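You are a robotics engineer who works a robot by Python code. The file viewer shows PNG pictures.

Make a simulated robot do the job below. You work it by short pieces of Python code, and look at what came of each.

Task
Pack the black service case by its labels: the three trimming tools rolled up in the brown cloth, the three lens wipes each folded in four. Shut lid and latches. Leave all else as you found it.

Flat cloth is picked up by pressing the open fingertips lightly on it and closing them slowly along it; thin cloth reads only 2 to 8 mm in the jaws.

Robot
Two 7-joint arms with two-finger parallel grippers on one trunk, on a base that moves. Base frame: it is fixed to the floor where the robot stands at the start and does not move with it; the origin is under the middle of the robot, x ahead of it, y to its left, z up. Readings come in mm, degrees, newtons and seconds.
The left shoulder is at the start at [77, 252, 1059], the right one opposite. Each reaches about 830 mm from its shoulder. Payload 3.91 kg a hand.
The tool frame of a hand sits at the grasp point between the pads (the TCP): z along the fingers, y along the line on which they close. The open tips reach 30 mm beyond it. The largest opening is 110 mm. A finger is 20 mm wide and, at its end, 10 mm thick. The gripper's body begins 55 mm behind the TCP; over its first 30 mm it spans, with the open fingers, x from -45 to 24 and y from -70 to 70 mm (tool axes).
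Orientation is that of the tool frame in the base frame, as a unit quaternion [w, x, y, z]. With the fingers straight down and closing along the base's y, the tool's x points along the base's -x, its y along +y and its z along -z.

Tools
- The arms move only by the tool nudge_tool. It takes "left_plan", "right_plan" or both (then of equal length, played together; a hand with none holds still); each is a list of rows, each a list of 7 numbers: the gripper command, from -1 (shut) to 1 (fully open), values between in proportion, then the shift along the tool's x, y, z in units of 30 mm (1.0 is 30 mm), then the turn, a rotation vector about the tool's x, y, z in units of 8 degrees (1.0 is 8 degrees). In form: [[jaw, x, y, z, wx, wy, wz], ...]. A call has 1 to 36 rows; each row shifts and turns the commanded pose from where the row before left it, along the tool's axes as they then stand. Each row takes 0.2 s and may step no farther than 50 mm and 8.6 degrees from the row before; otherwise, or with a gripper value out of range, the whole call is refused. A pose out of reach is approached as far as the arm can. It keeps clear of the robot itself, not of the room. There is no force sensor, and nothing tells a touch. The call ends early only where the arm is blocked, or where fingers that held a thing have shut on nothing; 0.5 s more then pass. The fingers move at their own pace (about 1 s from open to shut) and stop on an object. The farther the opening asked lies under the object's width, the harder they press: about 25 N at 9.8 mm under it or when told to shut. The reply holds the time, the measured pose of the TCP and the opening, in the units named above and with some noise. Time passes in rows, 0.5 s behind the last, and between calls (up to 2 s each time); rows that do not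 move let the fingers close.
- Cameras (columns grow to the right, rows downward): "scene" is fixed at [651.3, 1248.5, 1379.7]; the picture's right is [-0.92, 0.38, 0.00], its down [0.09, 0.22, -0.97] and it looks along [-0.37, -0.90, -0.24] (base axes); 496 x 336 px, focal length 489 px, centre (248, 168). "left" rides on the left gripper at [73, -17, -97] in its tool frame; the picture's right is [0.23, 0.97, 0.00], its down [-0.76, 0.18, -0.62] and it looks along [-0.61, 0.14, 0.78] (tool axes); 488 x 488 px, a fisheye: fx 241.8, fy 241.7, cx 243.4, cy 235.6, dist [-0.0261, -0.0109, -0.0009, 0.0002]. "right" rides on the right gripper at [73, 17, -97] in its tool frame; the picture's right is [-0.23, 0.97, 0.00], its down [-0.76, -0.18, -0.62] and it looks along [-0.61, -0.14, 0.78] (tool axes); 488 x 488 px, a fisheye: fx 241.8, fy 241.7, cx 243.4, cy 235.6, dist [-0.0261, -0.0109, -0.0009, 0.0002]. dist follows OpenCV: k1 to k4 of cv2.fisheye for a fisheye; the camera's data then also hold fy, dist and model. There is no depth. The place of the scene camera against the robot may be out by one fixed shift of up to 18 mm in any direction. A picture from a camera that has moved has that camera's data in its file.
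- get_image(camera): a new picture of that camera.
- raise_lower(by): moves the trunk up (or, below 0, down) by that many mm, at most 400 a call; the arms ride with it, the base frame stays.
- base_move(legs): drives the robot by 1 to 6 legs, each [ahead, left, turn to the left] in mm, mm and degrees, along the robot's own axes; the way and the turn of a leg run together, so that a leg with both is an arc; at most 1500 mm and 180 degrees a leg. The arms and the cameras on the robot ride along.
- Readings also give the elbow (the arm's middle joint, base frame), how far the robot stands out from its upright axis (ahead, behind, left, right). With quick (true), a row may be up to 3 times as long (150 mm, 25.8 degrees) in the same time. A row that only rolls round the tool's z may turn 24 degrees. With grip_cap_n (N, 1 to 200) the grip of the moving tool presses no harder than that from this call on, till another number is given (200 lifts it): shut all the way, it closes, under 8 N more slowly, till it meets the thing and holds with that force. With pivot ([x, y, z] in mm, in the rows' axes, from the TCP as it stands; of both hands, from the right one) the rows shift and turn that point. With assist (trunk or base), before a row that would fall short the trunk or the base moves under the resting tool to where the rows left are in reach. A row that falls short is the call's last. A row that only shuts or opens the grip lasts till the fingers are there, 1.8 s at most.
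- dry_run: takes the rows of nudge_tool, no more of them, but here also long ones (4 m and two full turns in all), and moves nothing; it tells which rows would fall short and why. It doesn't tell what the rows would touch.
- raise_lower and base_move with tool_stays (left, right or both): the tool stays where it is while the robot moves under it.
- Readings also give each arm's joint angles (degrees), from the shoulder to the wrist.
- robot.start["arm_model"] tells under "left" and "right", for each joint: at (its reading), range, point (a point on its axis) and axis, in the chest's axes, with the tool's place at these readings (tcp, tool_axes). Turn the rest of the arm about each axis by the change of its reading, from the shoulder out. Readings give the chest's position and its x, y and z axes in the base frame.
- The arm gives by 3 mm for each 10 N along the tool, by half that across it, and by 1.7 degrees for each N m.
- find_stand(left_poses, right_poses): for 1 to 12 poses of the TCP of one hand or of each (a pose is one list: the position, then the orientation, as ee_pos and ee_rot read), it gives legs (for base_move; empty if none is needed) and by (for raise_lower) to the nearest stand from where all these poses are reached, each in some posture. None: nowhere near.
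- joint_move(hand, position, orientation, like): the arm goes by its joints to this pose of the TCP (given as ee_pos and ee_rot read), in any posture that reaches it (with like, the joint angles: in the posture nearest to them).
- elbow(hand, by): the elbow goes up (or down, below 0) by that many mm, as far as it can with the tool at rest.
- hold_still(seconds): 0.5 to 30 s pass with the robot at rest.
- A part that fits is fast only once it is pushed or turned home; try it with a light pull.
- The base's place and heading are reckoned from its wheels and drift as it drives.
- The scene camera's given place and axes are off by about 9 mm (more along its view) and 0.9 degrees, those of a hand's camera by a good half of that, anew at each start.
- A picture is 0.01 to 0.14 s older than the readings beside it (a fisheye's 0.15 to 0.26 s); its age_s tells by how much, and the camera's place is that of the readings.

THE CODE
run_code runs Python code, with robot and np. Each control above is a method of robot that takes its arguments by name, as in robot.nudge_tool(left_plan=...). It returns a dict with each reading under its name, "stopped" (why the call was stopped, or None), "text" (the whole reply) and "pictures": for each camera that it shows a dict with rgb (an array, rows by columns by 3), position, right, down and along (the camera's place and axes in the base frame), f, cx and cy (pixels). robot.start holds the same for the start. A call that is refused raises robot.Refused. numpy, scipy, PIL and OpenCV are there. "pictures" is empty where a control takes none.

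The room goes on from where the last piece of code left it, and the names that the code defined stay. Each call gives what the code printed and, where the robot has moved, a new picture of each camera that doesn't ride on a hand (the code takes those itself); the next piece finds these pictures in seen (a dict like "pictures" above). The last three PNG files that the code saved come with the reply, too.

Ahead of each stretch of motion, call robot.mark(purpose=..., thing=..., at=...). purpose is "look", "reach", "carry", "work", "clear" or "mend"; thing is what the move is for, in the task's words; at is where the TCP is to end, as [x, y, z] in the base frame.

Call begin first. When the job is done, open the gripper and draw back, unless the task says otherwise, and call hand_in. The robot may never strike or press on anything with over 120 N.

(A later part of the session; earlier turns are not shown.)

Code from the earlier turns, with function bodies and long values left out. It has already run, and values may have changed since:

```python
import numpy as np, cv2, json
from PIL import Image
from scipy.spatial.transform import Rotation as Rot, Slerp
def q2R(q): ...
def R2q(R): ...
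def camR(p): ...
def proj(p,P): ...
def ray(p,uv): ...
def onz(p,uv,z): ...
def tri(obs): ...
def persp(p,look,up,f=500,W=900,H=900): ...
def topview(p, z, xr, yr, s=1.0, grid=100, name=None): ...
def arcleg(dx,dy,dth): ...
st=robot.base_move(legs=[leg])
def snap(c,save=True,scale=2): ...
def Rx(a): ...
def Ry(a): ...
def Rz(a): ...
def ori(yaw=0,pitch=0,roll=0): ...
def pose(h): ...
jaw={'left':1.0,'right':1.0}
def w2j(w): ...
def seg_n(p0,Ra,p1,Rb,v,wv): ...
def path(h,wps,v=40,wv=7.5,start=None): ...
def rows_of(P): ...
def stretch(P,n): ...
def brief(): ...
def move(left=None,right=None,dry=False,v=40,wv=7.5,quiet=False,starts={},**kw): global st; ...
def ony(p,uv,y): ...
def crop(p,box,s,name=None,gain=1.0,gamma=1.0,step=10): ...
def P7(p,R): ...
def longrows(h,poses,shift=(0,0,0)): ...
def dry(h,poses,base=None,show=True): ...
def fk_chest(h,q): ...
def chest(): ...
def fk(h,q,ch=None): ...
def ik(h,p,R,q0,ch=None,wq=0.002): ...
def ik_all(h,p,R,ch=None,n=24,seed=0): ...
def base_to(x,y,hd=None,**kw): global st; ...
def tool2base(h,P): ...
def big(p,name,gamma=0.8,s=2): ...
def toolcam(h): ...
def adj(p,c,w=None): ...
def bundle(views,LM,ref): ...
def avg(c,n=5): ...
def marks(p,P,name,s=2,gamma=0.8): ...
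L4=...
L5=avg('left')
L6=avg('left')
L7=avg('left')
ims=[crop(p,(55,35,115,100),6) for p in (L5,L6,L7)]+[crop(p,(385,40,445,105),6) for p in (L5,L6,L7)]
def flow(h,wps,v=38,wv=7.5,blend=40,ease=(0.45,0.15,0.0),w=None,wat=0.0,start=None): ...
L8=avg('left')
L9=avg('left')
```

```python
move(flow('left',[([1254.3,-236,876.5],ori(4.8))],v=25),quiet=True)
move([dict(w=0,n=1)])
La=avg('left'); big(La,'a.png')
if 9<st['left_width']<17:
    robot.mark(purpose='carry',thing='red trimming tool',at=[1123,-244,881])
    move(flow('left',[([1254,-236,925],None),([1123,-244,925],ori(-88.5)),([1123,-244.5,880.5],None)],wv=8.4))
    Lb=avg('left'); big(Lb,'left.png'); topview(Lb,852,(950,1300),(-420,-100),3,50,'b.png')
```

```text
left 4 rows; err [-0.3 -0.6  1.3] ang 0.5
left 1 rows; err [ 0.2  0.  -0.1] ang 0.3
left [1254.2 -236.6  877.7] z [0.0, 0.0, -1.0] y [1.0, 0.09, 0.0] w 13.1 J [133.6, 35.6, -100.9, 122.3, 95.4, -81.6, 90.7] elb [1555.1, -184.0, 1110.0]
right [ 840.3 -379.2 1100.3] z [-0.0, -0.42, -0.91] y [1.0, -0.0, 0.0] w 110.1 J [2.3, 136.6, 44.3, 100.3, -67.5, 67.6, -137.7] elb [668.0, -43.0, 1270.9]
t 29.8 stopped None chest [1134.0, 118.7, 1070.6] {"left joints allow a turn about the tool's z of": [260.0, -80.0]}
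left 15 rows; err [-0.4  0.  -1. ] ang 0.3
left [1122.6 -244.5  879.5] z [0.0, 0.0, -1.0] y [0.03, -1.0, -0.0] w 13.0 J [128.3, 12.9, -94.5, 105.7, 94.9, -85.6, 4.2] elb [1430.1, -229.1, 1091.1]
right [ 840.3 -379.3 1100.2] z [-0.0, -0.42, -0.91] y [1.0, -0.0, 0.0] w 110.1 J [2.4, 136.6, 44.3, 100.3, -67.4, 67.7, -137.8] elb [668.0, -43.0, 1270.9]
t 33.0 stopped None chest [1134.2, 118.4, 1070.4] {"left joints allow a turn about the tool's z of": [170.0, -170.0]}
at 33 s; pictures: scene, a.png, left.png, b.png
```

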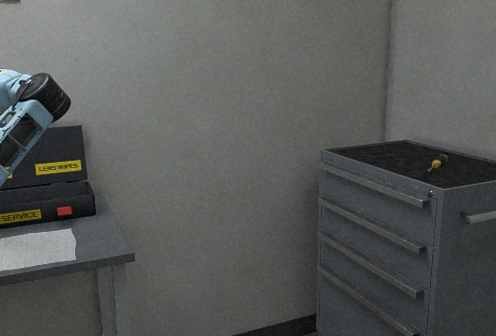

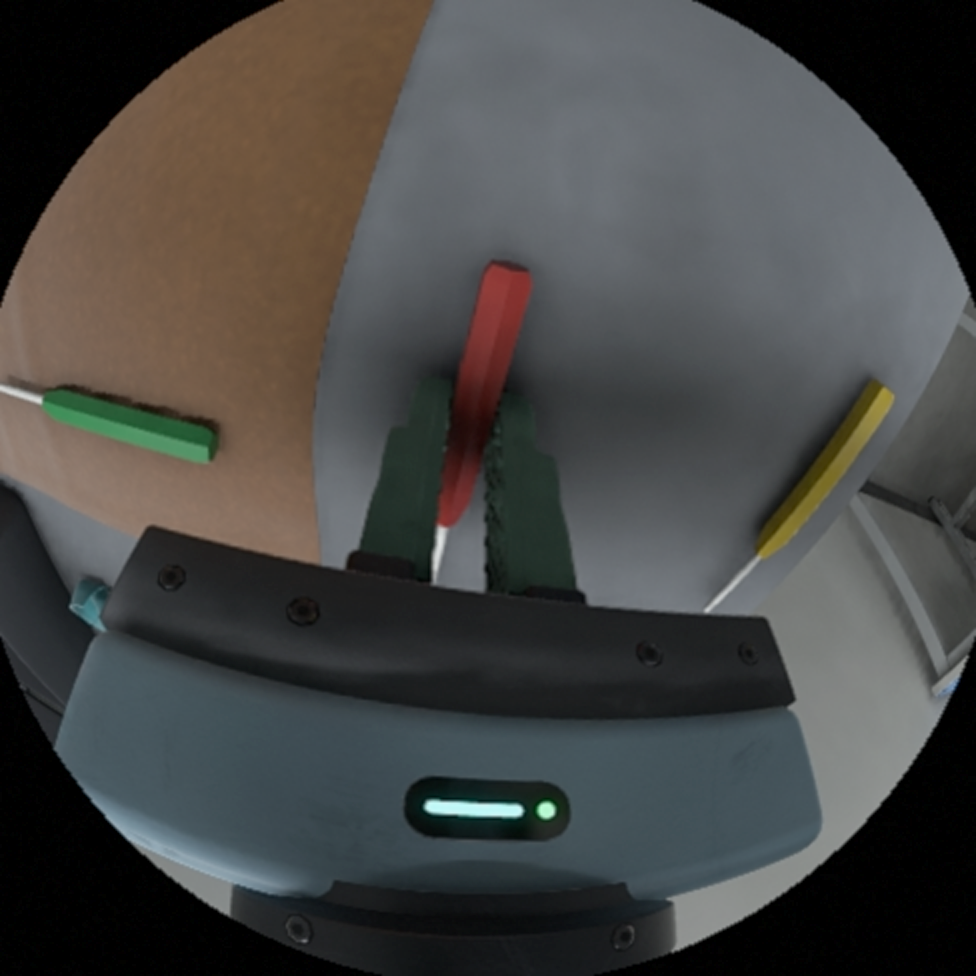

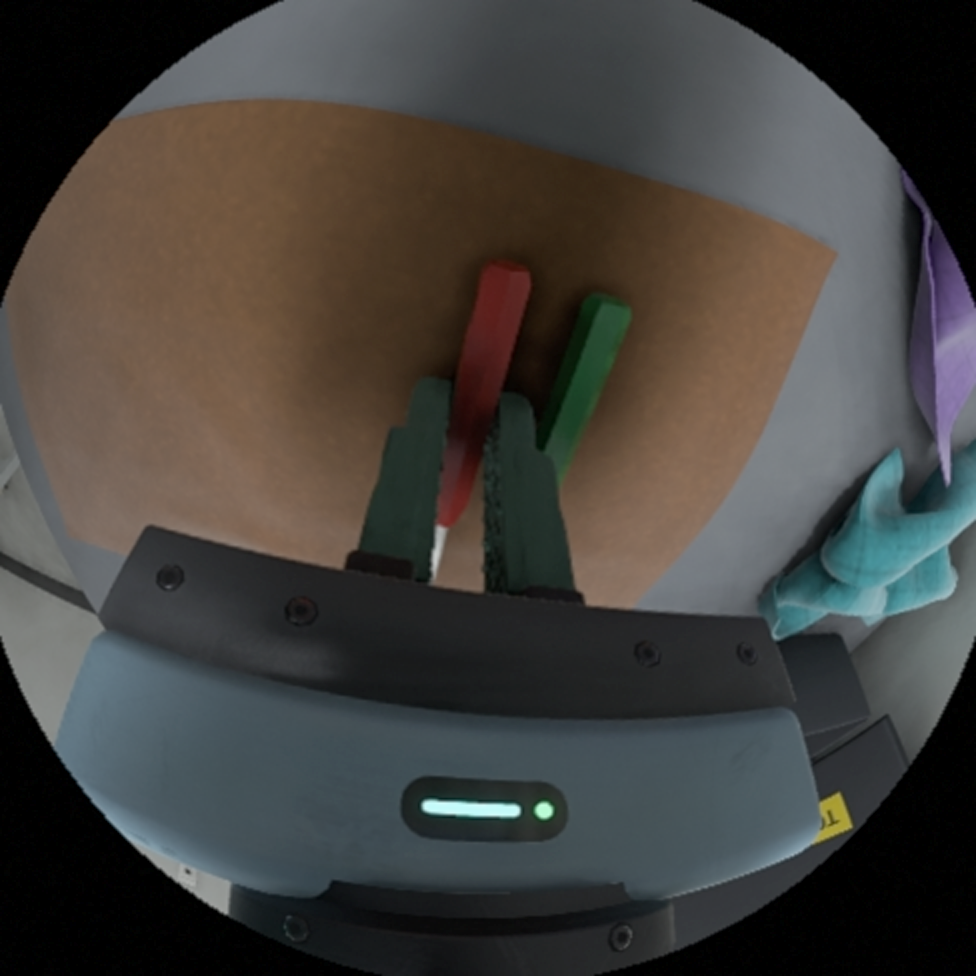

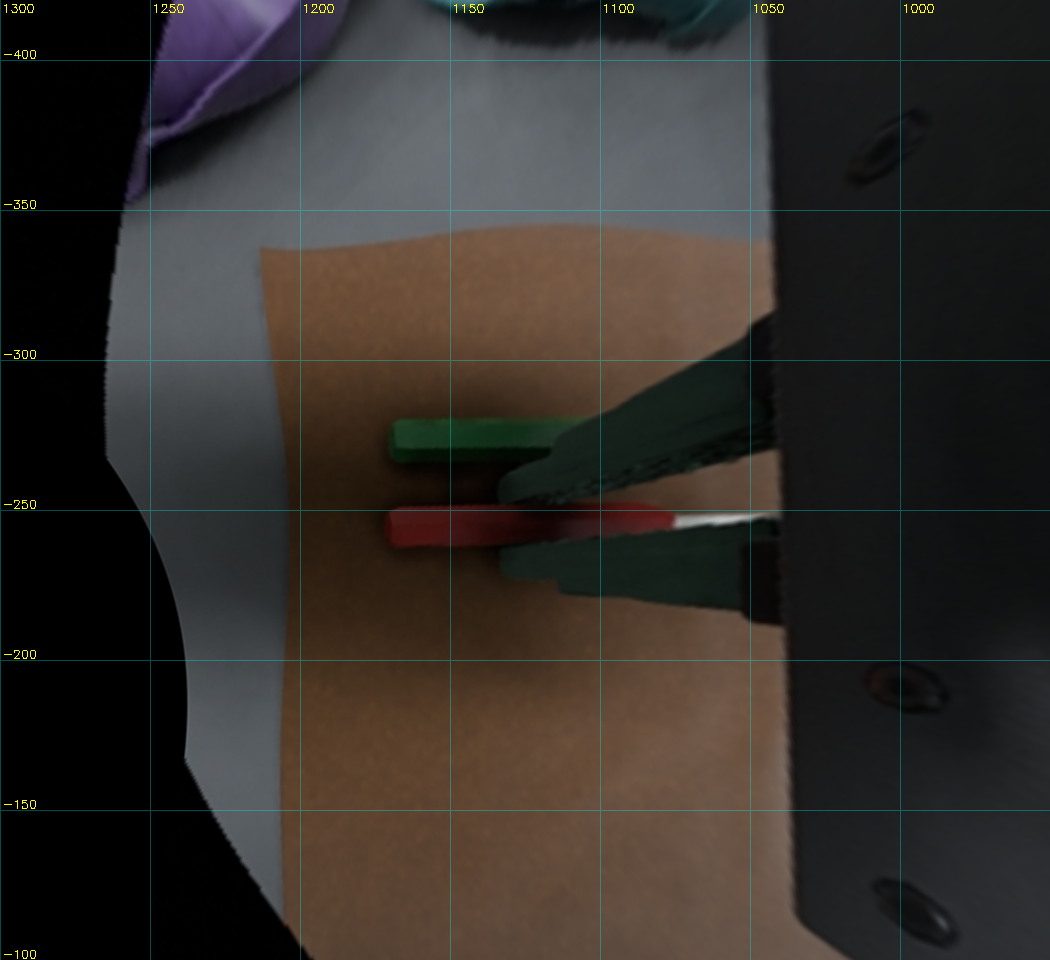

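```python
robot.mark(purpose='clear',thing='red trimming tool',at=[1123,-244,920])
move([dict(w=20,n=1)],quiet=True)
robot.mark(purpose='reach',thing='yellow trimming tool',at=[1394,-217,877])
move(flow('left',[([1123,-244.5,930],None),([1394.5,-217,930],ori(0)),([1394.5,-217,900],None)],w=38,wat=0.25,wv=8.4,blend=30))
Lc=avg('left'); big(Lc,'left.png'); topview(Lc,850,(1050,1500),(-400,-120),2.5,50,'a.png')
```

```text
left 1 rows; err [0.1 0.1 0. ] ang 0.0
left 15 rows; err [ 0.7 -0.3 -0.5] ang 0.3
left [1395.2 -217.3  899.5] z [-0.0, 0.0, -1.0] y [1.0, -0.0, -0.0] w 38.1 J [134.7, 63.1, -97.9, 131.2, 96.4, -88.7, 67.6] elb [1668.9, -75.1, 1092.9]
right [ 840.4 -379.2 1100.3] z [-0.0, -0.42, -0.91] y [1.0, -0.0, 0.0] w 110.1 J [2.4, 136.6, 44.3, 100.3, -67.4, 67.7, -137.8] elb [668.0, -43.0, 1270.9]
t 36.8 stopped None chest [1134.3, 118.5, 1070.5] {"left joints allow a turn about the tool's z of": [240.0, -100.0]}
at 37 s; pictures: scene, left.png, a.png
```

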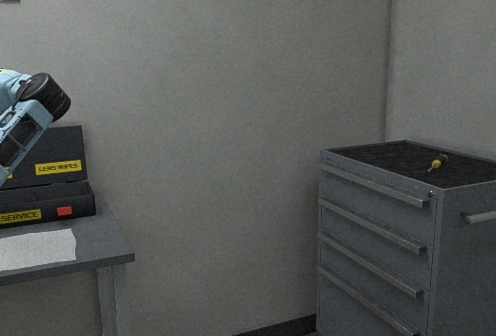

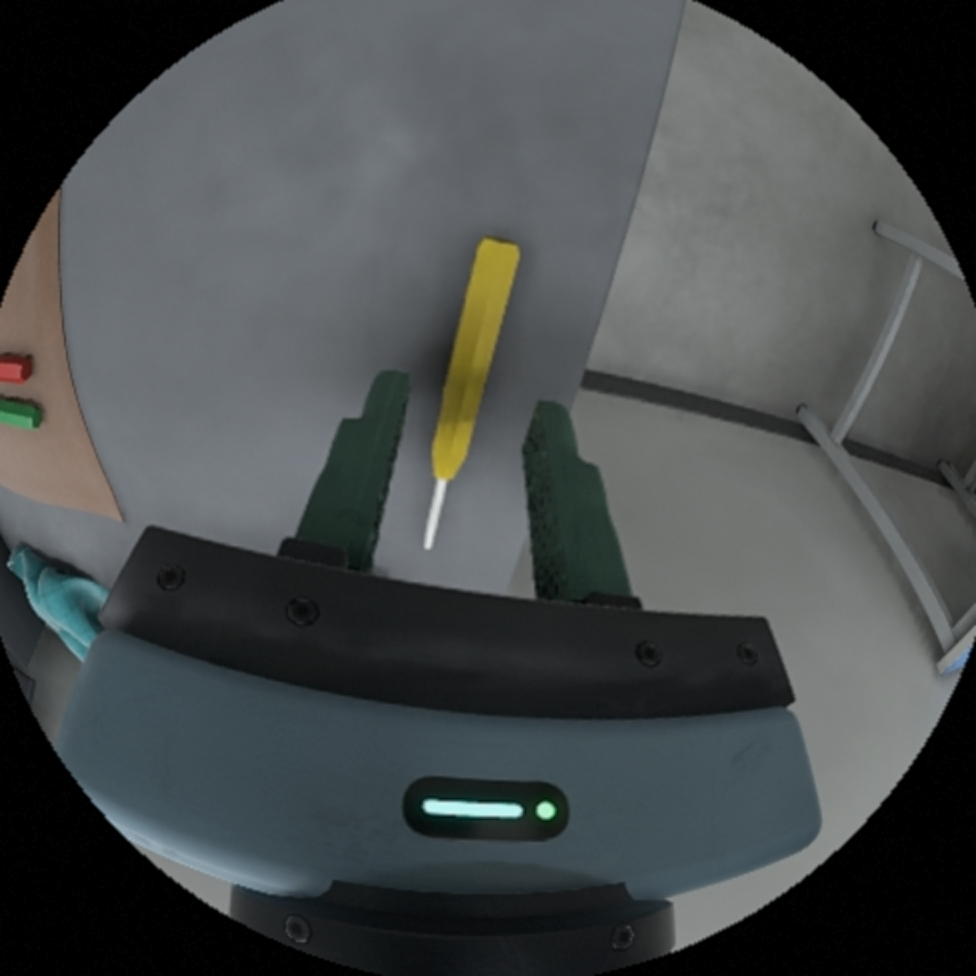

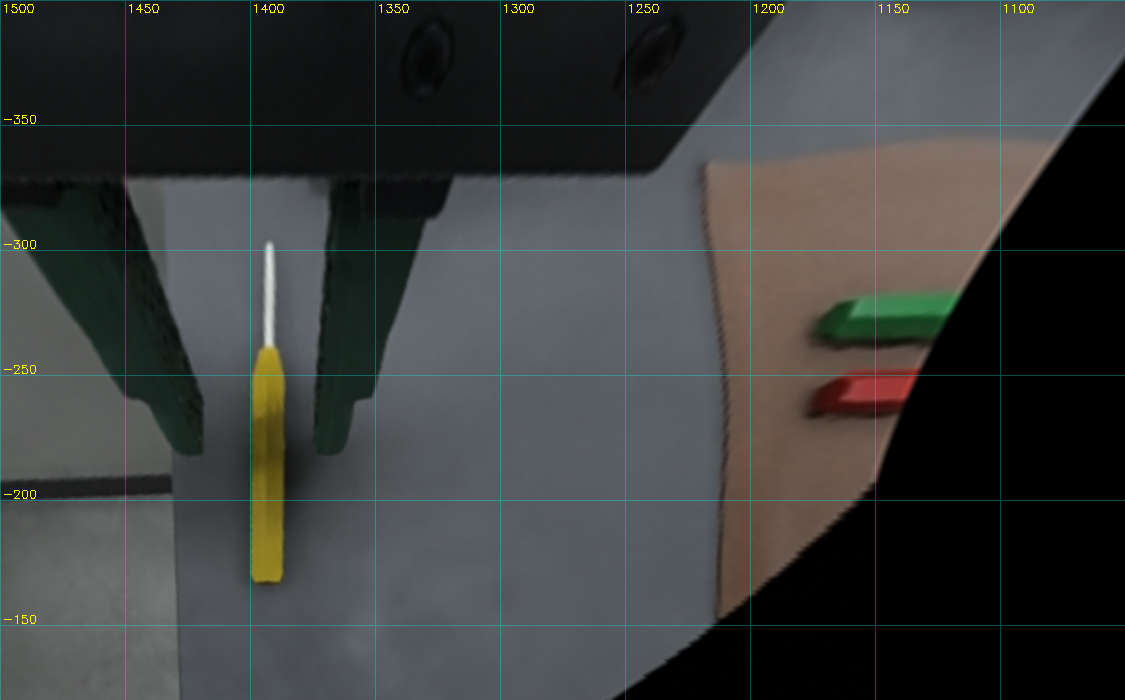

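```python
move(flow('left',[([1393,-215,876.5],ori(0))],v=25),quiet=True)
move([dict(w=0,n=1)])
if 9<st['left_width']<17:
    robot.mark(purpose='carry',thing='yellow trimming tool',at=[1123,-258,892])
    move(flow('left',[([1393,-215,925],None),([1123,-258,925],ori(-88.5)),([1123,-258,892],None)],wv=8.4,blend=30))
    Ld=avg('left'); big(Ld,'left.png'); topview(Ld,856,(950,1300),(-420,-100),3,50,'b.png')
```

```text
left 4 rows; err [-0.4  0.   1.6] ang 0.5
left 1 rows; err [-0.2  0.1  0. ] ang 0.2
left [1392.4 -214.9  878.1] z [0.0, -0.01, -1.0] y [1.0, 0.0, -0.0] w 13.1 J [132.6, 62.9, -100.4, 132.3, 92.3, -85.9, 69.4] elb [1668.2, -75.8, 1088.0]
right [ 840.2 -378.9 1100.4] z [-0.0, -0.42, -0.91] y [1.0, -0.0, 0.0] w 110.1 J [2.2, 136.6, 44.2, 100.4, -67.6, 67.4, -137.7] elb [668.0, -43.0, 1272.2]
t 39.5 stopped None chest [1134.2, 118.9, 1072.2] {"left joints allow a turn about the tool's z of": [240.0, -100.0]}
left 15 rows; err [ 0.3  0.9 -0.8] ang 0.3
left [1123.3 -257.1  891.2] z [0.0, -0.0, -1.0] y [0.03, -1.0, 0.0] w 13.0 J [129.6, 12.8, -93.9, 103.4, 96.0, -86.4, 1.9] elb [1428.9, -229.1, 1098.0]
right [ 840.5 -378.9 1100.6] z [-0.0, -0.42, -0.91] y [1.0, -0.0, 0.0] w 110.1 J [2.5, 136.6, 44.4, 100.2, -67.4, 67.8, -137.8] elb [667.9, -42.9, 1270.0]
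t 42.6 stopped None chest [1134.3, 118.8, 1069.8] {"left joints allow a turn about the tool's z of": [170.0, -170.0]}
at 43 s; pictures: scene, left.png, b.png
```

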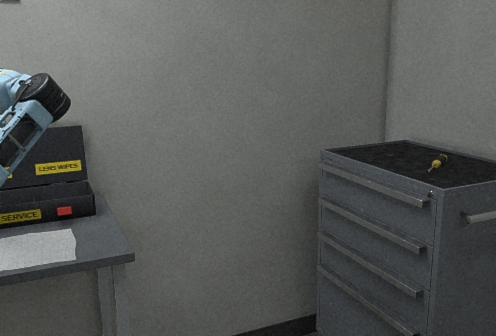

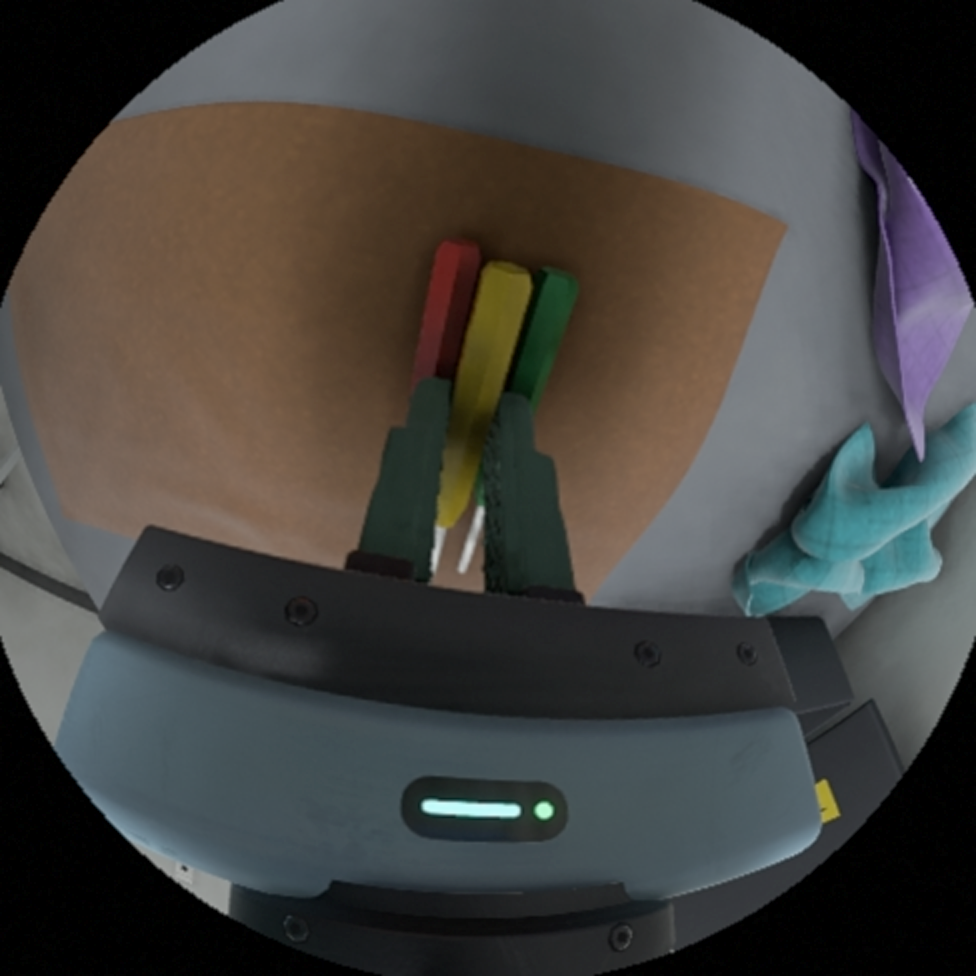

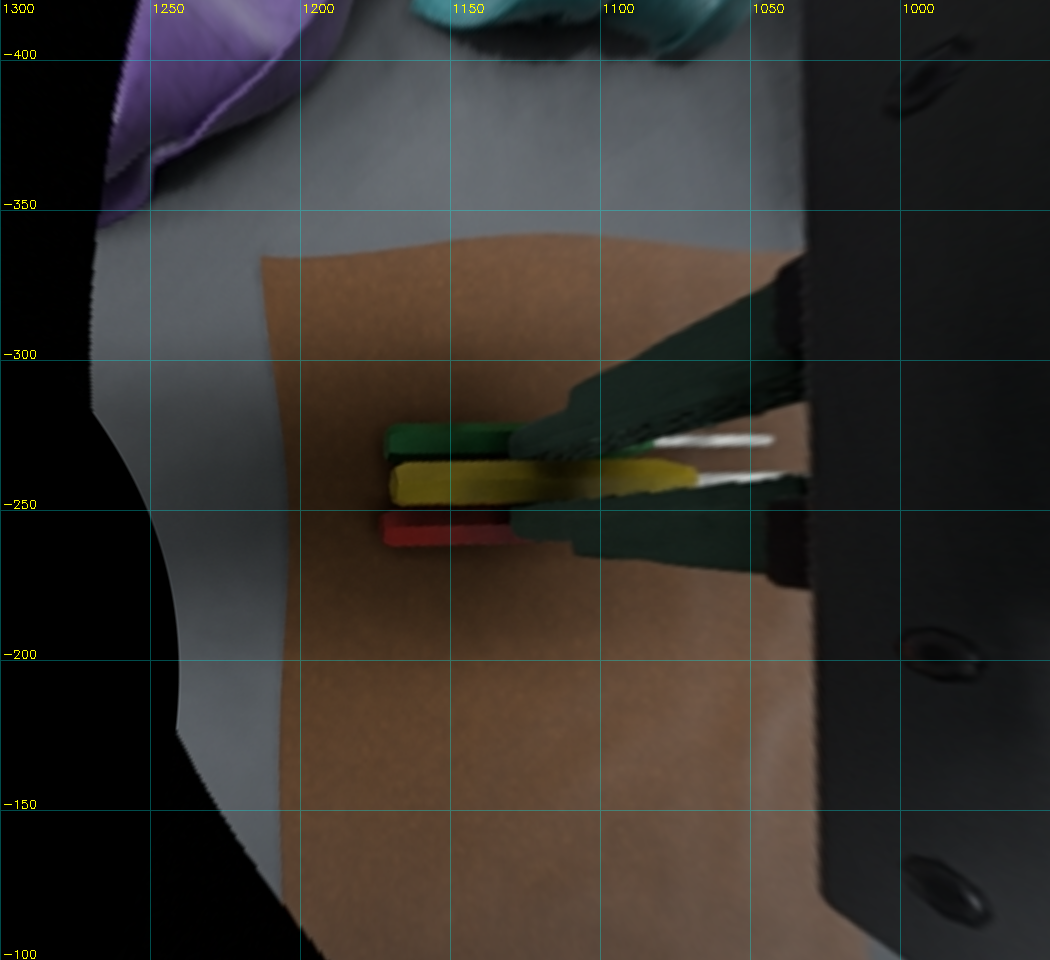

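```python
robot.mark(purpose='clear',thing='yellow trimming tool',at=[1123,-257,920])
move([dict(w=19,n=1)],quiet=True)
robot.mark(purpose='reach',thing='brown cloth, far edge',at=[1168,-327,876])
move(flow('left',[([1123,-257,935],None),([1168,-327,935],None)],w=40,wat=0.4,blend=25))
Le=avg('left'); big(Le,'left.png'); topview(Le,846,(950,1300),(-420,-100),3,50,'b.png')
q0=np.array(st['right_joint angles'])
for tgt,R in [([1030,-327,960],ori(91.5)),([980,-250,1050],ori(60)),([840,-300,1100],ori(30))]:
    q,e=ik('right',np.array(tgt),R,np.array([130,18,-92,100,94,-90,-10.]),wq=0.02); print(tgt,q,e,fk('right',q)[2][3])
    print(np.array([np.r_[fk('right',q0+(q-q0)*t)[0],fk('right',q0+(q-q0)*t)[2][3]] for t in np.linspace(0,1,9)]))
```

```text
left 1 rows; err [-0.2 -0.3  0.1] ang 0.0
left 6 rows; err [-0.1 -0.7 -1.2] ang 0.2
left [1167.9 -327.7  933.8] z [0.0, -0.0, -1.0] y [0.03, -1.0, 0.0] w 40.0 J [132.0, 17.7, -91.4, 92.9, 99.1, -91.2, -13.0] elb [1457.1, -221.9, 1112.9]
right [ 840.2 -379.1 1100.3] z [-0.0, -0.42, -0.91] y [1.0, -0.0, 0.0] w 110.1 J [2.4, 136.6, 44.4, 100.3, -67.4, 67.7, -137.8] elb [668.1, -43.0, 1271.0]
t 44.8 stopped None chest [1134.3, 118.4, 1070.4] {"left joints allow a turn about the tool's z of": [160.0, -190.0]}
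[1030, -327, 960] [133.   28.  -88.3  98.6 100.3 -95.2 -20.6] 0.0023987319367951513 [ 750.9 -199.1 1117. ]
[[ 840.5 -379.  1100.8  668.1  -43.  1270.8]
 [ 784.7 -375.6 1153.3  610.5   32.5 1241. ]
 [ 707.4 -379.3 1205.8  570.3   80.1 1177.3]
 [ 618.6 -393.4 1205.6  550.8   86.2 1099. ]
 [ 586.3 -435.7 1135.1  553.7   49.4 1030.4]
 [ 666.2 -490.6 1043.4  578.3  -18.6  992.3]
 [ 828.4 -499.1  983.   622.1  -97.3  996.6]
 [ 974.2 -430.6  958.   681.3 -163.7 1042.2]
 [1030.  -327.   960.   750.9 -199.1 1117. ]]
[980, -250, 1050] [ 145.4   38.8  -85.1  112.1  114.3 -100.7   16.1] 0.005319061470889033 [ 695.7 -151.2 1170.9]
[[ 840.5 -379.  1100.8  668.1  -43.  1270.8]
 [ 804.4 -367.3 1165.8  615.2   36.2 1249.3]
 [ 741.7 -361.8 1240.3  576.3   88.1 1193.3]
 [ 655.9 -365.2 1266.8  554.    99.  1122.3]
 [ 615.4 -397.7 1220.4  549.9   67.5 1060.6]
 [ 681.6 -443.6 1145.   564.1    5.3 1029.2]
 [ 826.3 -440.7 1088.9  594.9  -66.8 1039.8]
 [ 949.1 -360.5 1056.3  640.  -125.2 1091.2]
 [ 980.  -250.  1050.   695.7 -151.2 1170.9]]
[840, -300, 1100] [ 149.8   51.6  -86.8   98.   111.4 -111.5   20.8] 0.005840224573971462 [ 639.3 -100.  1167.3]
[[ 840.5 -379.  1100.8  668.1  -43.  1270.8]
 [ 800.  -375.8 1182.4  620.8   36.5 1257. ]
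 [ 717.8 -368.6 1274.4  583.9   92.5 1210. ]
 [ 598.8 -357.  1308.8  559.7  112.2 1146.6]
 [ 515.3 -370.9 1253.7  549.4   92.9 1088.3]
 [ 536.7 -414.4 1158.2  553.4   43.4 1054.4]
 [ 651.6 -435.9 1090.7  570.9  -18.6 1057.1]
 [ 776.2 -391.8 1073.1  600.3  -72.5 1097.8]
 [ 840.  -300.  1100.   639.3 -100.  1167.3]]
at 45 s; pictures: scene, left.png, b.png
```

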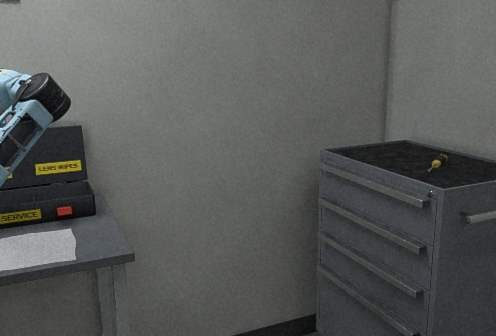

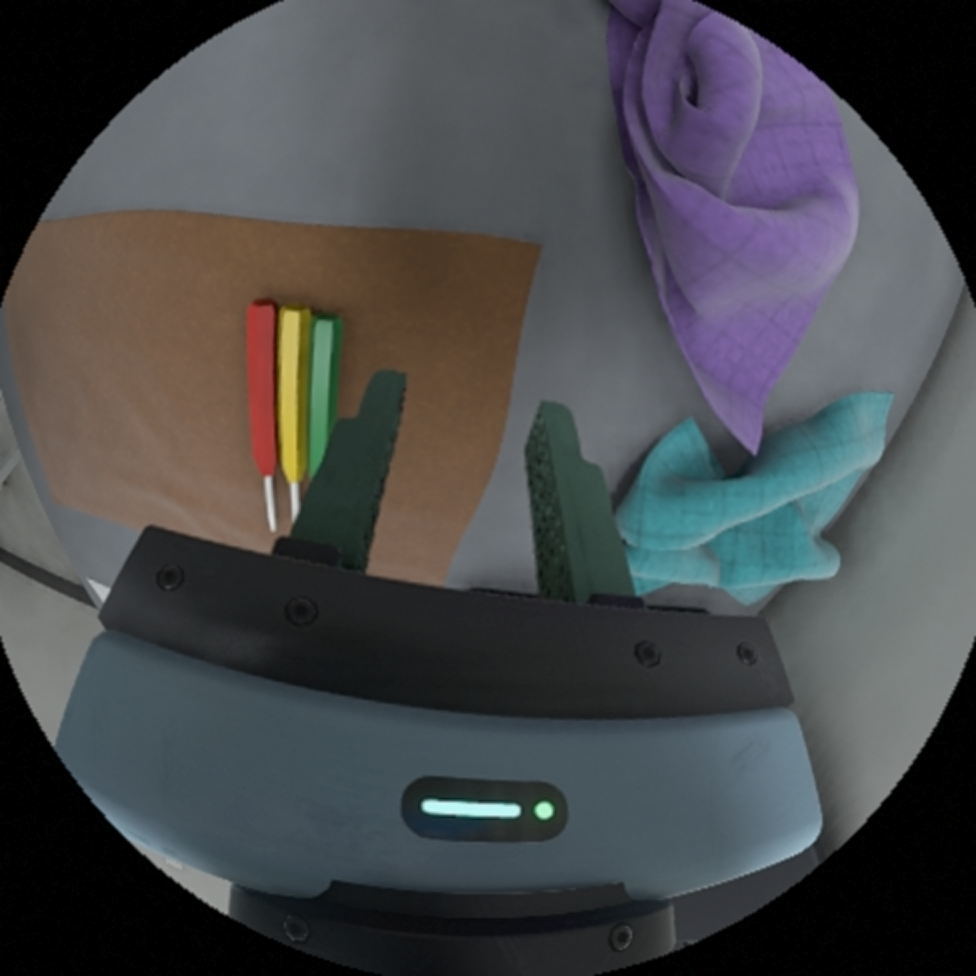

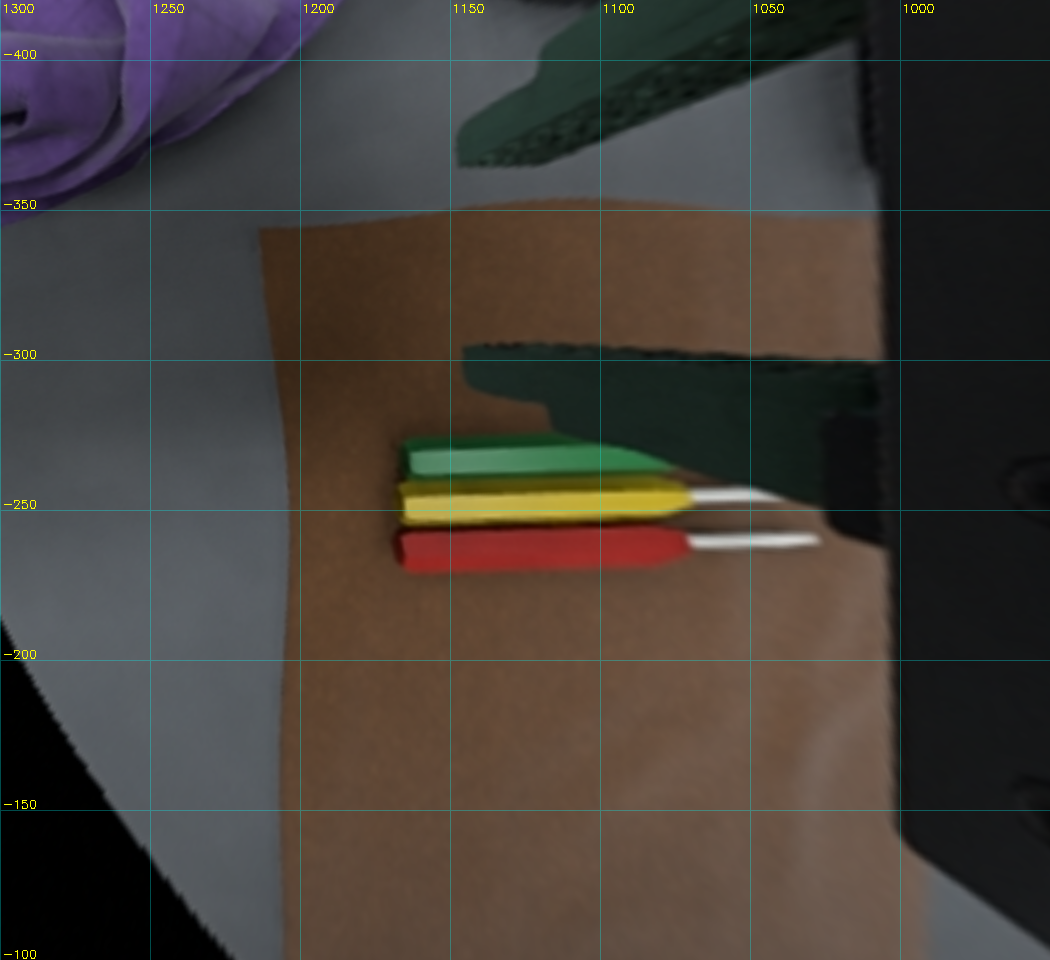

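```python
def jpath(h,q1,n=11):
    q0=np.array(st[h+'_joint angles']); P=np.array([fk(h,q0+(q1-q0)*t)[0] for t in np.linspace(0,1,n)])
    a,b=P[0],P[-1]; d=(b-a)/np.linalg.norm(b-a); s=np.clip((P-a)@d,0,np.linalg.norm(b-a)); dev=np.linalg.norm(P-a-s[:,None]*d,axis=1)
    return P,dev
for tgt,R in [([1030,-327,960],ori(91.5)),([980,-250,1000],ori(90)),([900,-250,1000],ori(90)),([900,-250,1050],ori(45,0)),([880,-280,1050],ori(0,0))]:
  for seed in ([-30,140,80,100,100,-90,0],[130,18,-92,100,94,-90,-10.],[130,18,-92,100,-86,90,160.]):
    q,e=ik('right',np.array(tgt),R,np.array(seed,float),wq=0.02); P,dev=jpath('right',q); print(tgt,q,round(e,1),'elb',fk('right',q)[2][3],'dev',dev.max().round(),'ymin',P[:,1].min().round(),'zmin',P[:,2].min().round(),'xmax',P[:,0].max().round())
dry('right',[([900,-300,1050],ori(-45)),([1018,-327,960],ori(-88.5)),([1018,-327,876],ori(-88.5))])
dry('right',[([900,-300,1050],ori(0)),([1018,-327,960],ori(0)),([1018,-327,876],ori(0))])
```

```text
[1030, -327, 960] [-45.6 147.   90.  103.5 100.9 -89.2 -20.9] 19.4 elb [ 724.8 -185.5 1121. ] dev 244.0 ymin -481.0 zmin 959.0 xmax 1081.0
[1030, -327, 960] [133.   28.  -88.3  98.6 100.3 -95.2 -20.6] 0.0 elb [ 750.9 -199.1 1117. ] dev 263.0 ymin -505.0 zmin 956.0 xmax 1030.0
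[1030, -327, 960] [133.4  28.  -88.8  98.6 -79.4  94.8 159.3] 0.0 elb [ 751.  -198.8 1119. ] dev 266.0 ymin -379.0 zmin 917.0 xmax 1030.0
[980, -250, 1000] [-32.9 139.9  84.8 116.5 111.7 -91.3 -14.5] 0.0 elb [ 689.7 -146.3 1171.8] dev 244.0 ymin -435.0 zmin 1000.0 xmax 1073.0
[980, -250, 1000] [137.9  40.1 -84.3 116.5 107.8 -98.5 -11.9] 0.0 elb [ 689.7 -159.6 1135.7] dev 228.0 ymin -447.0 zmin 1000.0 xmax 980.0
[980, -250, 1000] [138.8  40.1 -85.4 116.5 -71.9  97.8 167.9] 0.0 elb [ 689.7 -158.5 1139.1] dev 234.0 ymin -379.0 zmin 972.0 xmax 980.0
[900, -250, 1000] [-31.5 126.9  83.  119.2 110.4 -94.6 -24.3] 0.0 elb [ 633.1  -98.6 1155. ] dev 225.0 ymin -444.0 zmin 1000.0 xmax 1032.0
[900, -250, 1000] [ 137.9   53.2  -84.2  119.2  107.2 -101.1  -22.1] 0.0 elb [ 632.9 -110.7 1122.2] dev 249.0 ymin -420.0 zmin 1000.0 xmax 900.0
[900, -250, 1000] [138.6  53.2 -85.1 119.2 -72.6 100.6 157.8] 0.0 elb [ 632.8 -110.  1124.5] dev 237.0 ymin -379.0 zmin 974.0 xmax 900.0
[900, -250, 1050] [-23.2 128.9  81.  114.7 117.  -97.4  18.4] 0.0 elb [ 641.   -90.4 1186.8] dev 238.0 ymin -447.0 zmin 1050.0 xmax 1029.0
[900, -250, 1050] [ 146.5   51.4  -86.3  114.7  113.6 -103.6   21.4] 0.0 elb [ 639.9 -106.3 1155.9] dev 278.0 ymin -424.0 zmin 1047.0 xmax 900.0
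[900, -250, 1050] [ 170.    46.8 -121.   106.4  -50.8   89.   172. ] 50.2 elb [ 656.2  -73.8 1231.2] dev 245.0 ymin -379.0 zmin 993.0 xmax 894.0
[880, -280, 1050] [-20.5 129.5  74.7 108.5 116.3 -96.   56. ] 0.0 elb [ 642.9  -87.5 1194.6] dev 227.0 ymin -468.0 zmin 1050.0 xmax 1015.0
[880, -280, 1050] [ 149.3   51.5  -92.1  108.6  112.2 -102.4   58.9] 0.0 elb [ 639.5 -102.4 1162.9] dev 297.0 ymin -436.0 zmin 1040.0 xmax 880.0
[880, -280, 1050] [ 170.    28.9 -147.    78.5  -26.2   91.5  172. ] 126.1 elb [ 734.6 -117.  1263.6] dev 276.0 ymin -379.0 zmin 914.0 xmax 892.0
right None right hand would fall short: row 2, 3 (row 2: joint 2 at its end (1 is at the shoulder); short by 28.0 mm and 7.0 degrees; another posture of the arm reaches the last pose; with assist the robot looks for a place from which the rows are in reach)
right None right hand would fall short: row 2, 3 (row 2: joint 2 at its end (1 is at the shoulder); short by 28.0 mm and 0.0 degrees; another posture of the arm reaches the last pose; with assist the robot looks for a place from which the rows are in reach)
at 45 s; pictures: scene
```

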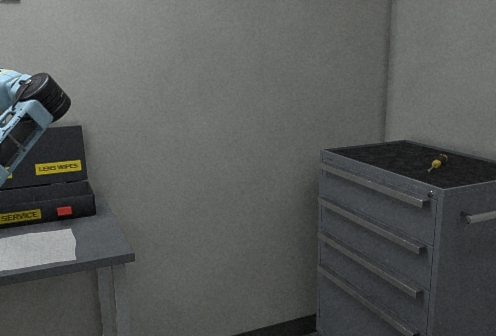

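```python
robot.mark(purpose='reach',thing='brown cloth, far edge',at=[1030,-330,876])
try:
    st=robot.joint_move(hand='right',position=[985,-260,1020],orientation=R2q(ori(91.5)),like=[140,38,-85,112,108,-98,-12]); brief()
    Rf=avg('right'); big(Rf,'right.png')
except robot.Refused as e: print('refused',e)
```

```text
left [1167.8 -327.4  934. ] z [0.0, -0.0, -1.0] y [0.03, -1.0, 0.0] w 40.0 J [132.2, 17.7, -91.4, 93.0, 99.2, -91.2, -13.0] elb [1457.1, -221.9, 1112.9]
right [ 985.2 -260.  1020.2] z [0.0, 0.0, -1.0] y [-0.02, 1.0, 0.0] w 110.1 J [141.5, 38.2, -85.6, 112.4, 110.3, -98.9, -15.3] elb [699.2, -159.9, 1152.0]
t 51.1 stopped None chest [1134.2, 118.3, 1069.6] {}
at 51 s; pictures: scene, right.png
```

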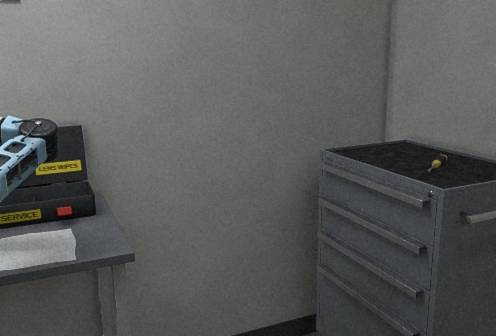

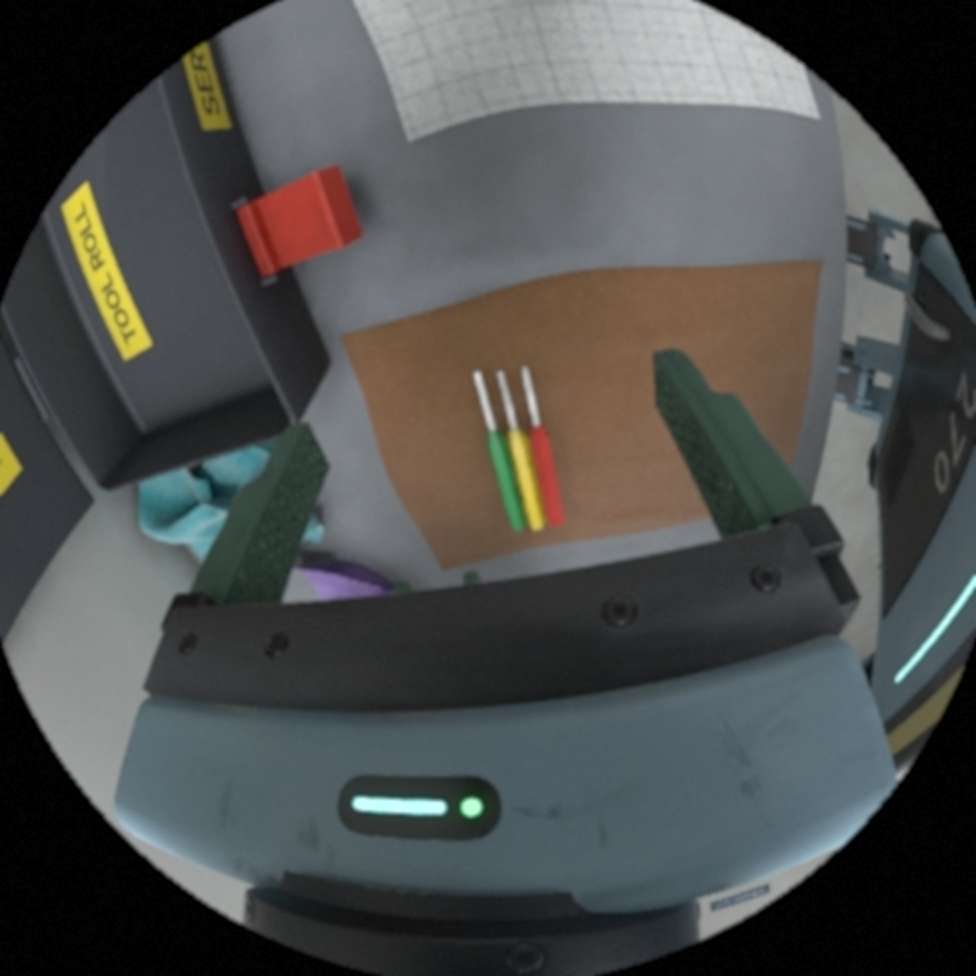

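```python
Lw=flow('left',[([1168,-325,900],ori(-88.5))],w=30)
Rw=flow('right',[([1036,-328,955],ori(91.5)),([1036,-328,900],None)],w=30)
r=move(Lw,Rw,dry=True)
if 'every row' in r['text']:
    move(Lw,Rw)
    Lg=avg('left'); Rg=avg('right'); big(Lg,'left.png'); big(Rg,'right.png')
    Image.fromarray(np.hstack([topview(Lg,845.5,(980,1260),(-400,-200),2.5,50),topview(Rg,845.5,(940,1220),(-400,-200),2.5,50)])).save('a.png')
```

```text
7 rows; every row is in reach
left 7 rows; err [ 0.4 -0.3 -0.2] ang 0.2
right 7 rows; err [-0.6 -0.2 -0.3] ang 0.2
left [1168.4 -325.3  899.8] z [0.0, -0.0, -1.0] y [0.02, -1.0, 0.0] w 30.1 J [129.1, 18.1, -92.9, 94.5, 96.1, -88.7, -12.2] elb [1460.1, -224.0, 1094.1]
right [1035.4 -328.2  899.7] z [-0.0, -0.0, -1.0] y [-0.03, 1.0, -0.0] w 30.1 J [129.9, 27.5, -94.0, 99.9, 96.2, -88.4, -19.9] elb [753.0, -203.0, 1094.9]
t 52.6 stopped None chest [1134.3, 118.1, 1068.7] {"left joints allow a turn about the tool's z of": [160.0, -210.0], "right joints allow a turn about the tool's z of": [190.0, -150.0]}
at 53 s; pictures: scene, left.png, right.png, a.png
```

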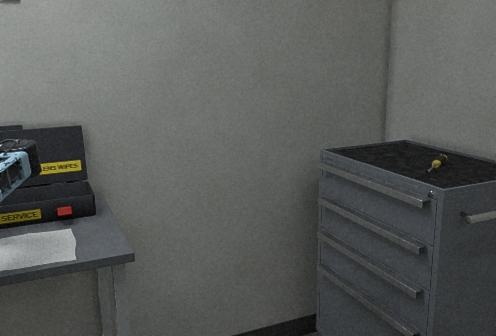

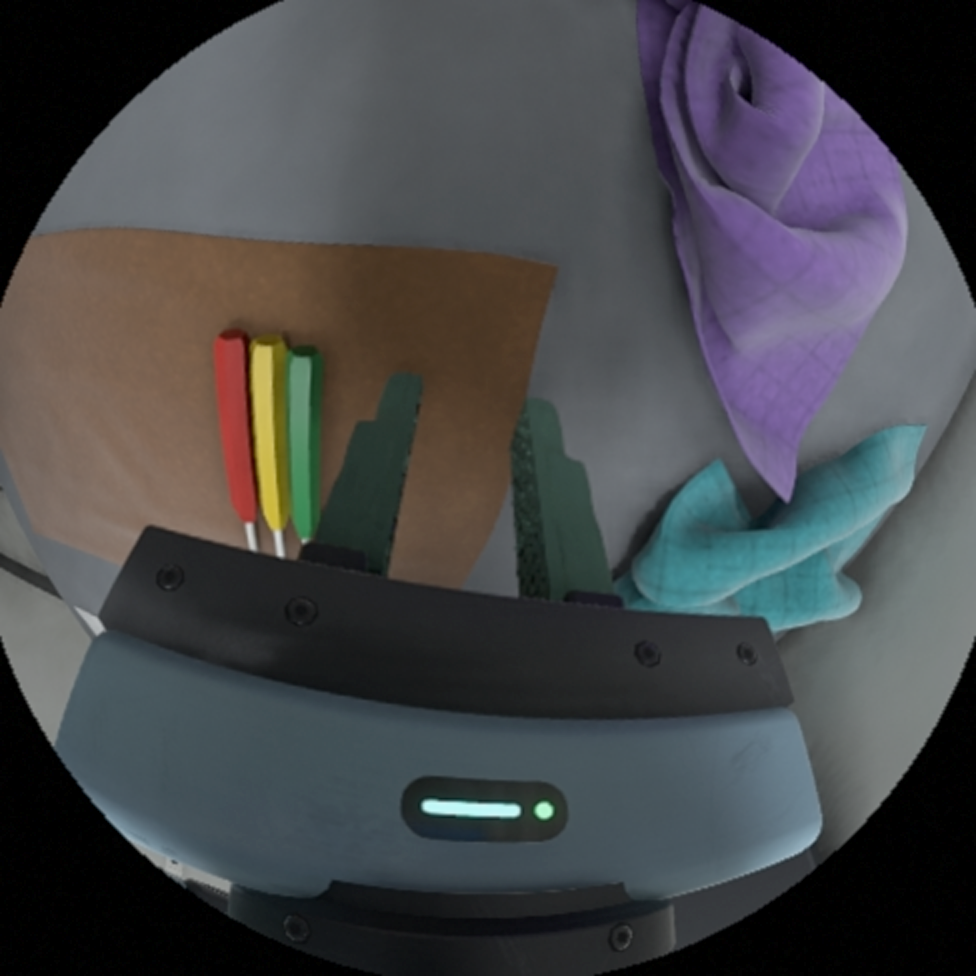

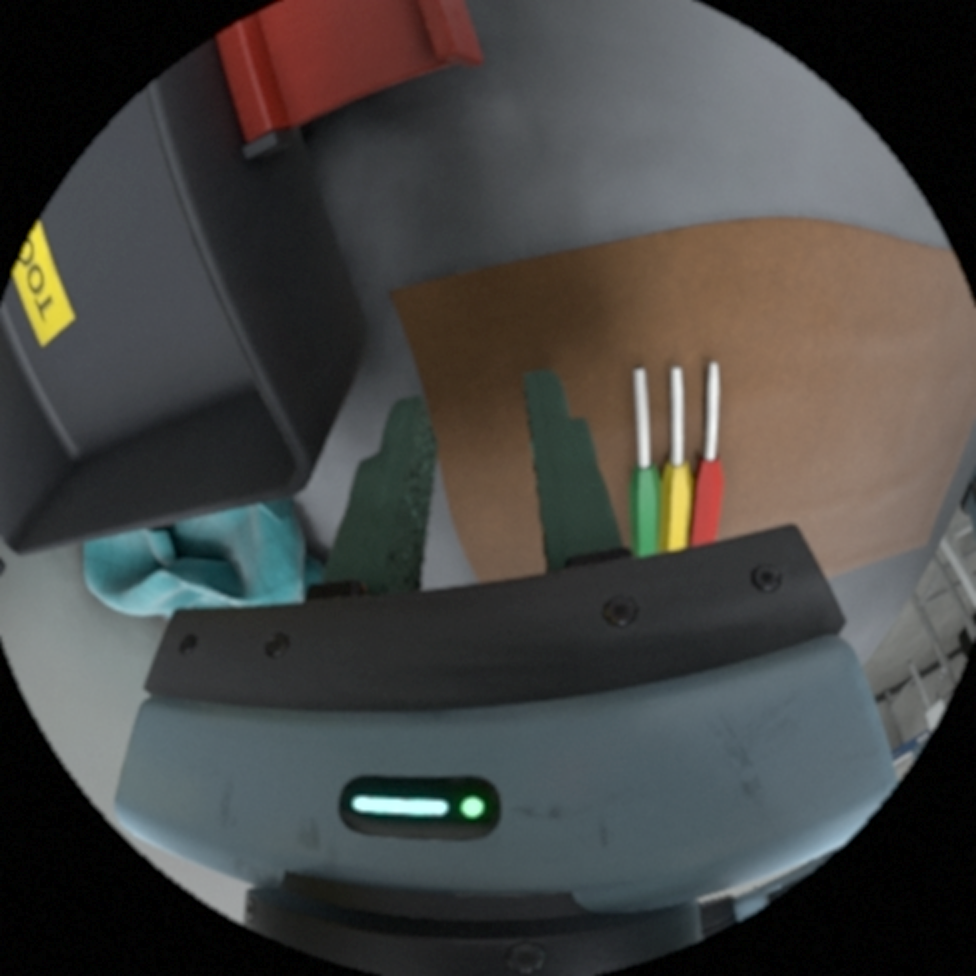

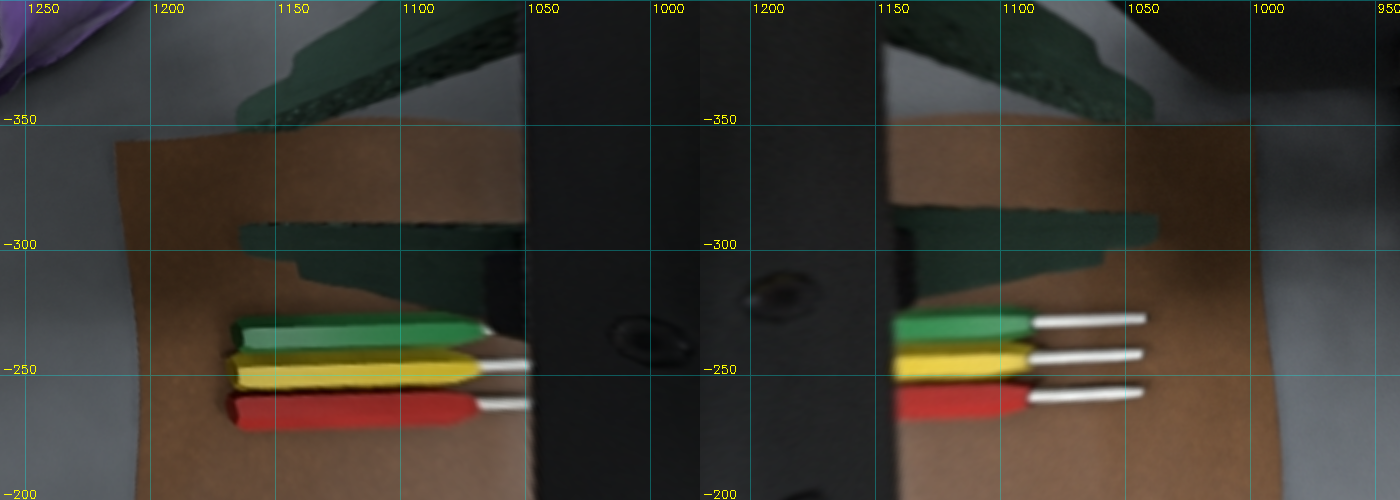

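```python
move(flow('left',[([1168,-324.5,873],ori(-88.5))],v=15),flow('right',[([1036,-328,873],ori(91.5))],v=15))
Lh=avg('left'); Rh=avg('right')
Image.fromarray(np.hstack([crop(Lh,(140,110,320,290),4,gamma=0.6),crop(Rh,(160,110,340,290),4,gamma=0.6)])).save('a.png')
print('L corner',tri([(Lg,(278.5,133)),(Le,(270.5,122))]))
```

```text
left 5 rows; err [-0.4  0.7  5.9] ang 0.5
right 5 rows; err [0.6 0.7 6.4] ang 0.4
left [1167.6 -323.8  878.9] z [0.0, -0.01, -1.0] y [0.02, -1.0, 0.01] w 30.1 J [127.1, 18.0, -94.7, 94.8, 93.9, -86.4, -11.8] elb [1459.1, -224.8, 1085.0]
right [1036.6 -327.3  879.4] z [0.0, -0.01, -1.0] y [-0.03, 1.0, -0.01] w 30.1 J [127.3, 27.5, -95.0, 100.1, 93.7, -86.3, -19.5] elb [753.0, -204.2, 1085.0]
t 53.7 stopped None chest [1134.4, 120.1, 1071.4] {"left joints allow a turn about the tool's z of": [160.0, -180.0], "right joints allow a turn about the tool's z of": [190.0, -150.0]}
L corner (array([1211.6, -345.9,  833. ]), [0.1, 0.1])
at 54 s; pictures: scene, a.png
```

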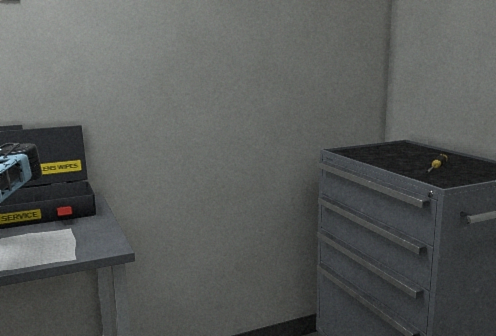

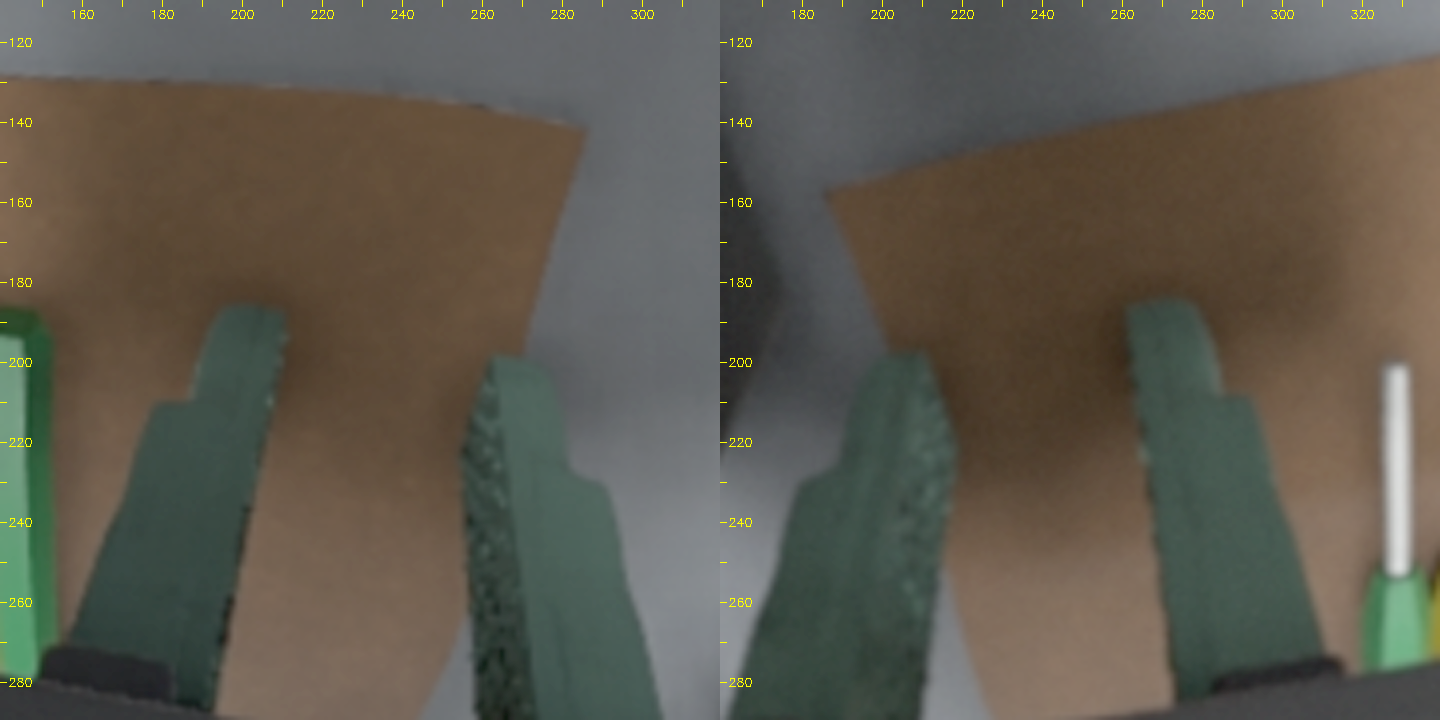

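```python
st=robot.nudge_tool(left_plan=[[jaw['left'],0,0,-0.1,0,0,0]],right_plan=[[jaw['right'],0,0,-0.1,0,0,0]]); brief()
```

```text
left [1167.6 -323.9  878.9] z [0.0, -0.01, -1.0] y [0.02, -1.0, 0.01] w 30.1 J [127.1, 18.0, -94.6, 94.9, 94.0, -86.5, -11.8] elb [1459.1, -224.8, 1085.0]
right [1036.6 -327.3  879.5] z [0.0, -0.0, -1.0] y [-0.03, 1.0, -0.0] w 30.1 J [127.4, 27.5, -94.9, 100.2, 93.8, -86.5, -19.5] elb [753.0, -204.2, 1085.0]
t 54.2 stopped None chest [1134.6, 119.2, 1070.9] {"left joints allow a turn about the tool's z of": [160.0, -180.0], "right joints allow a turn about the tool's z of": [190.0, -150.0]}
at 54 s; pictures: scene
```

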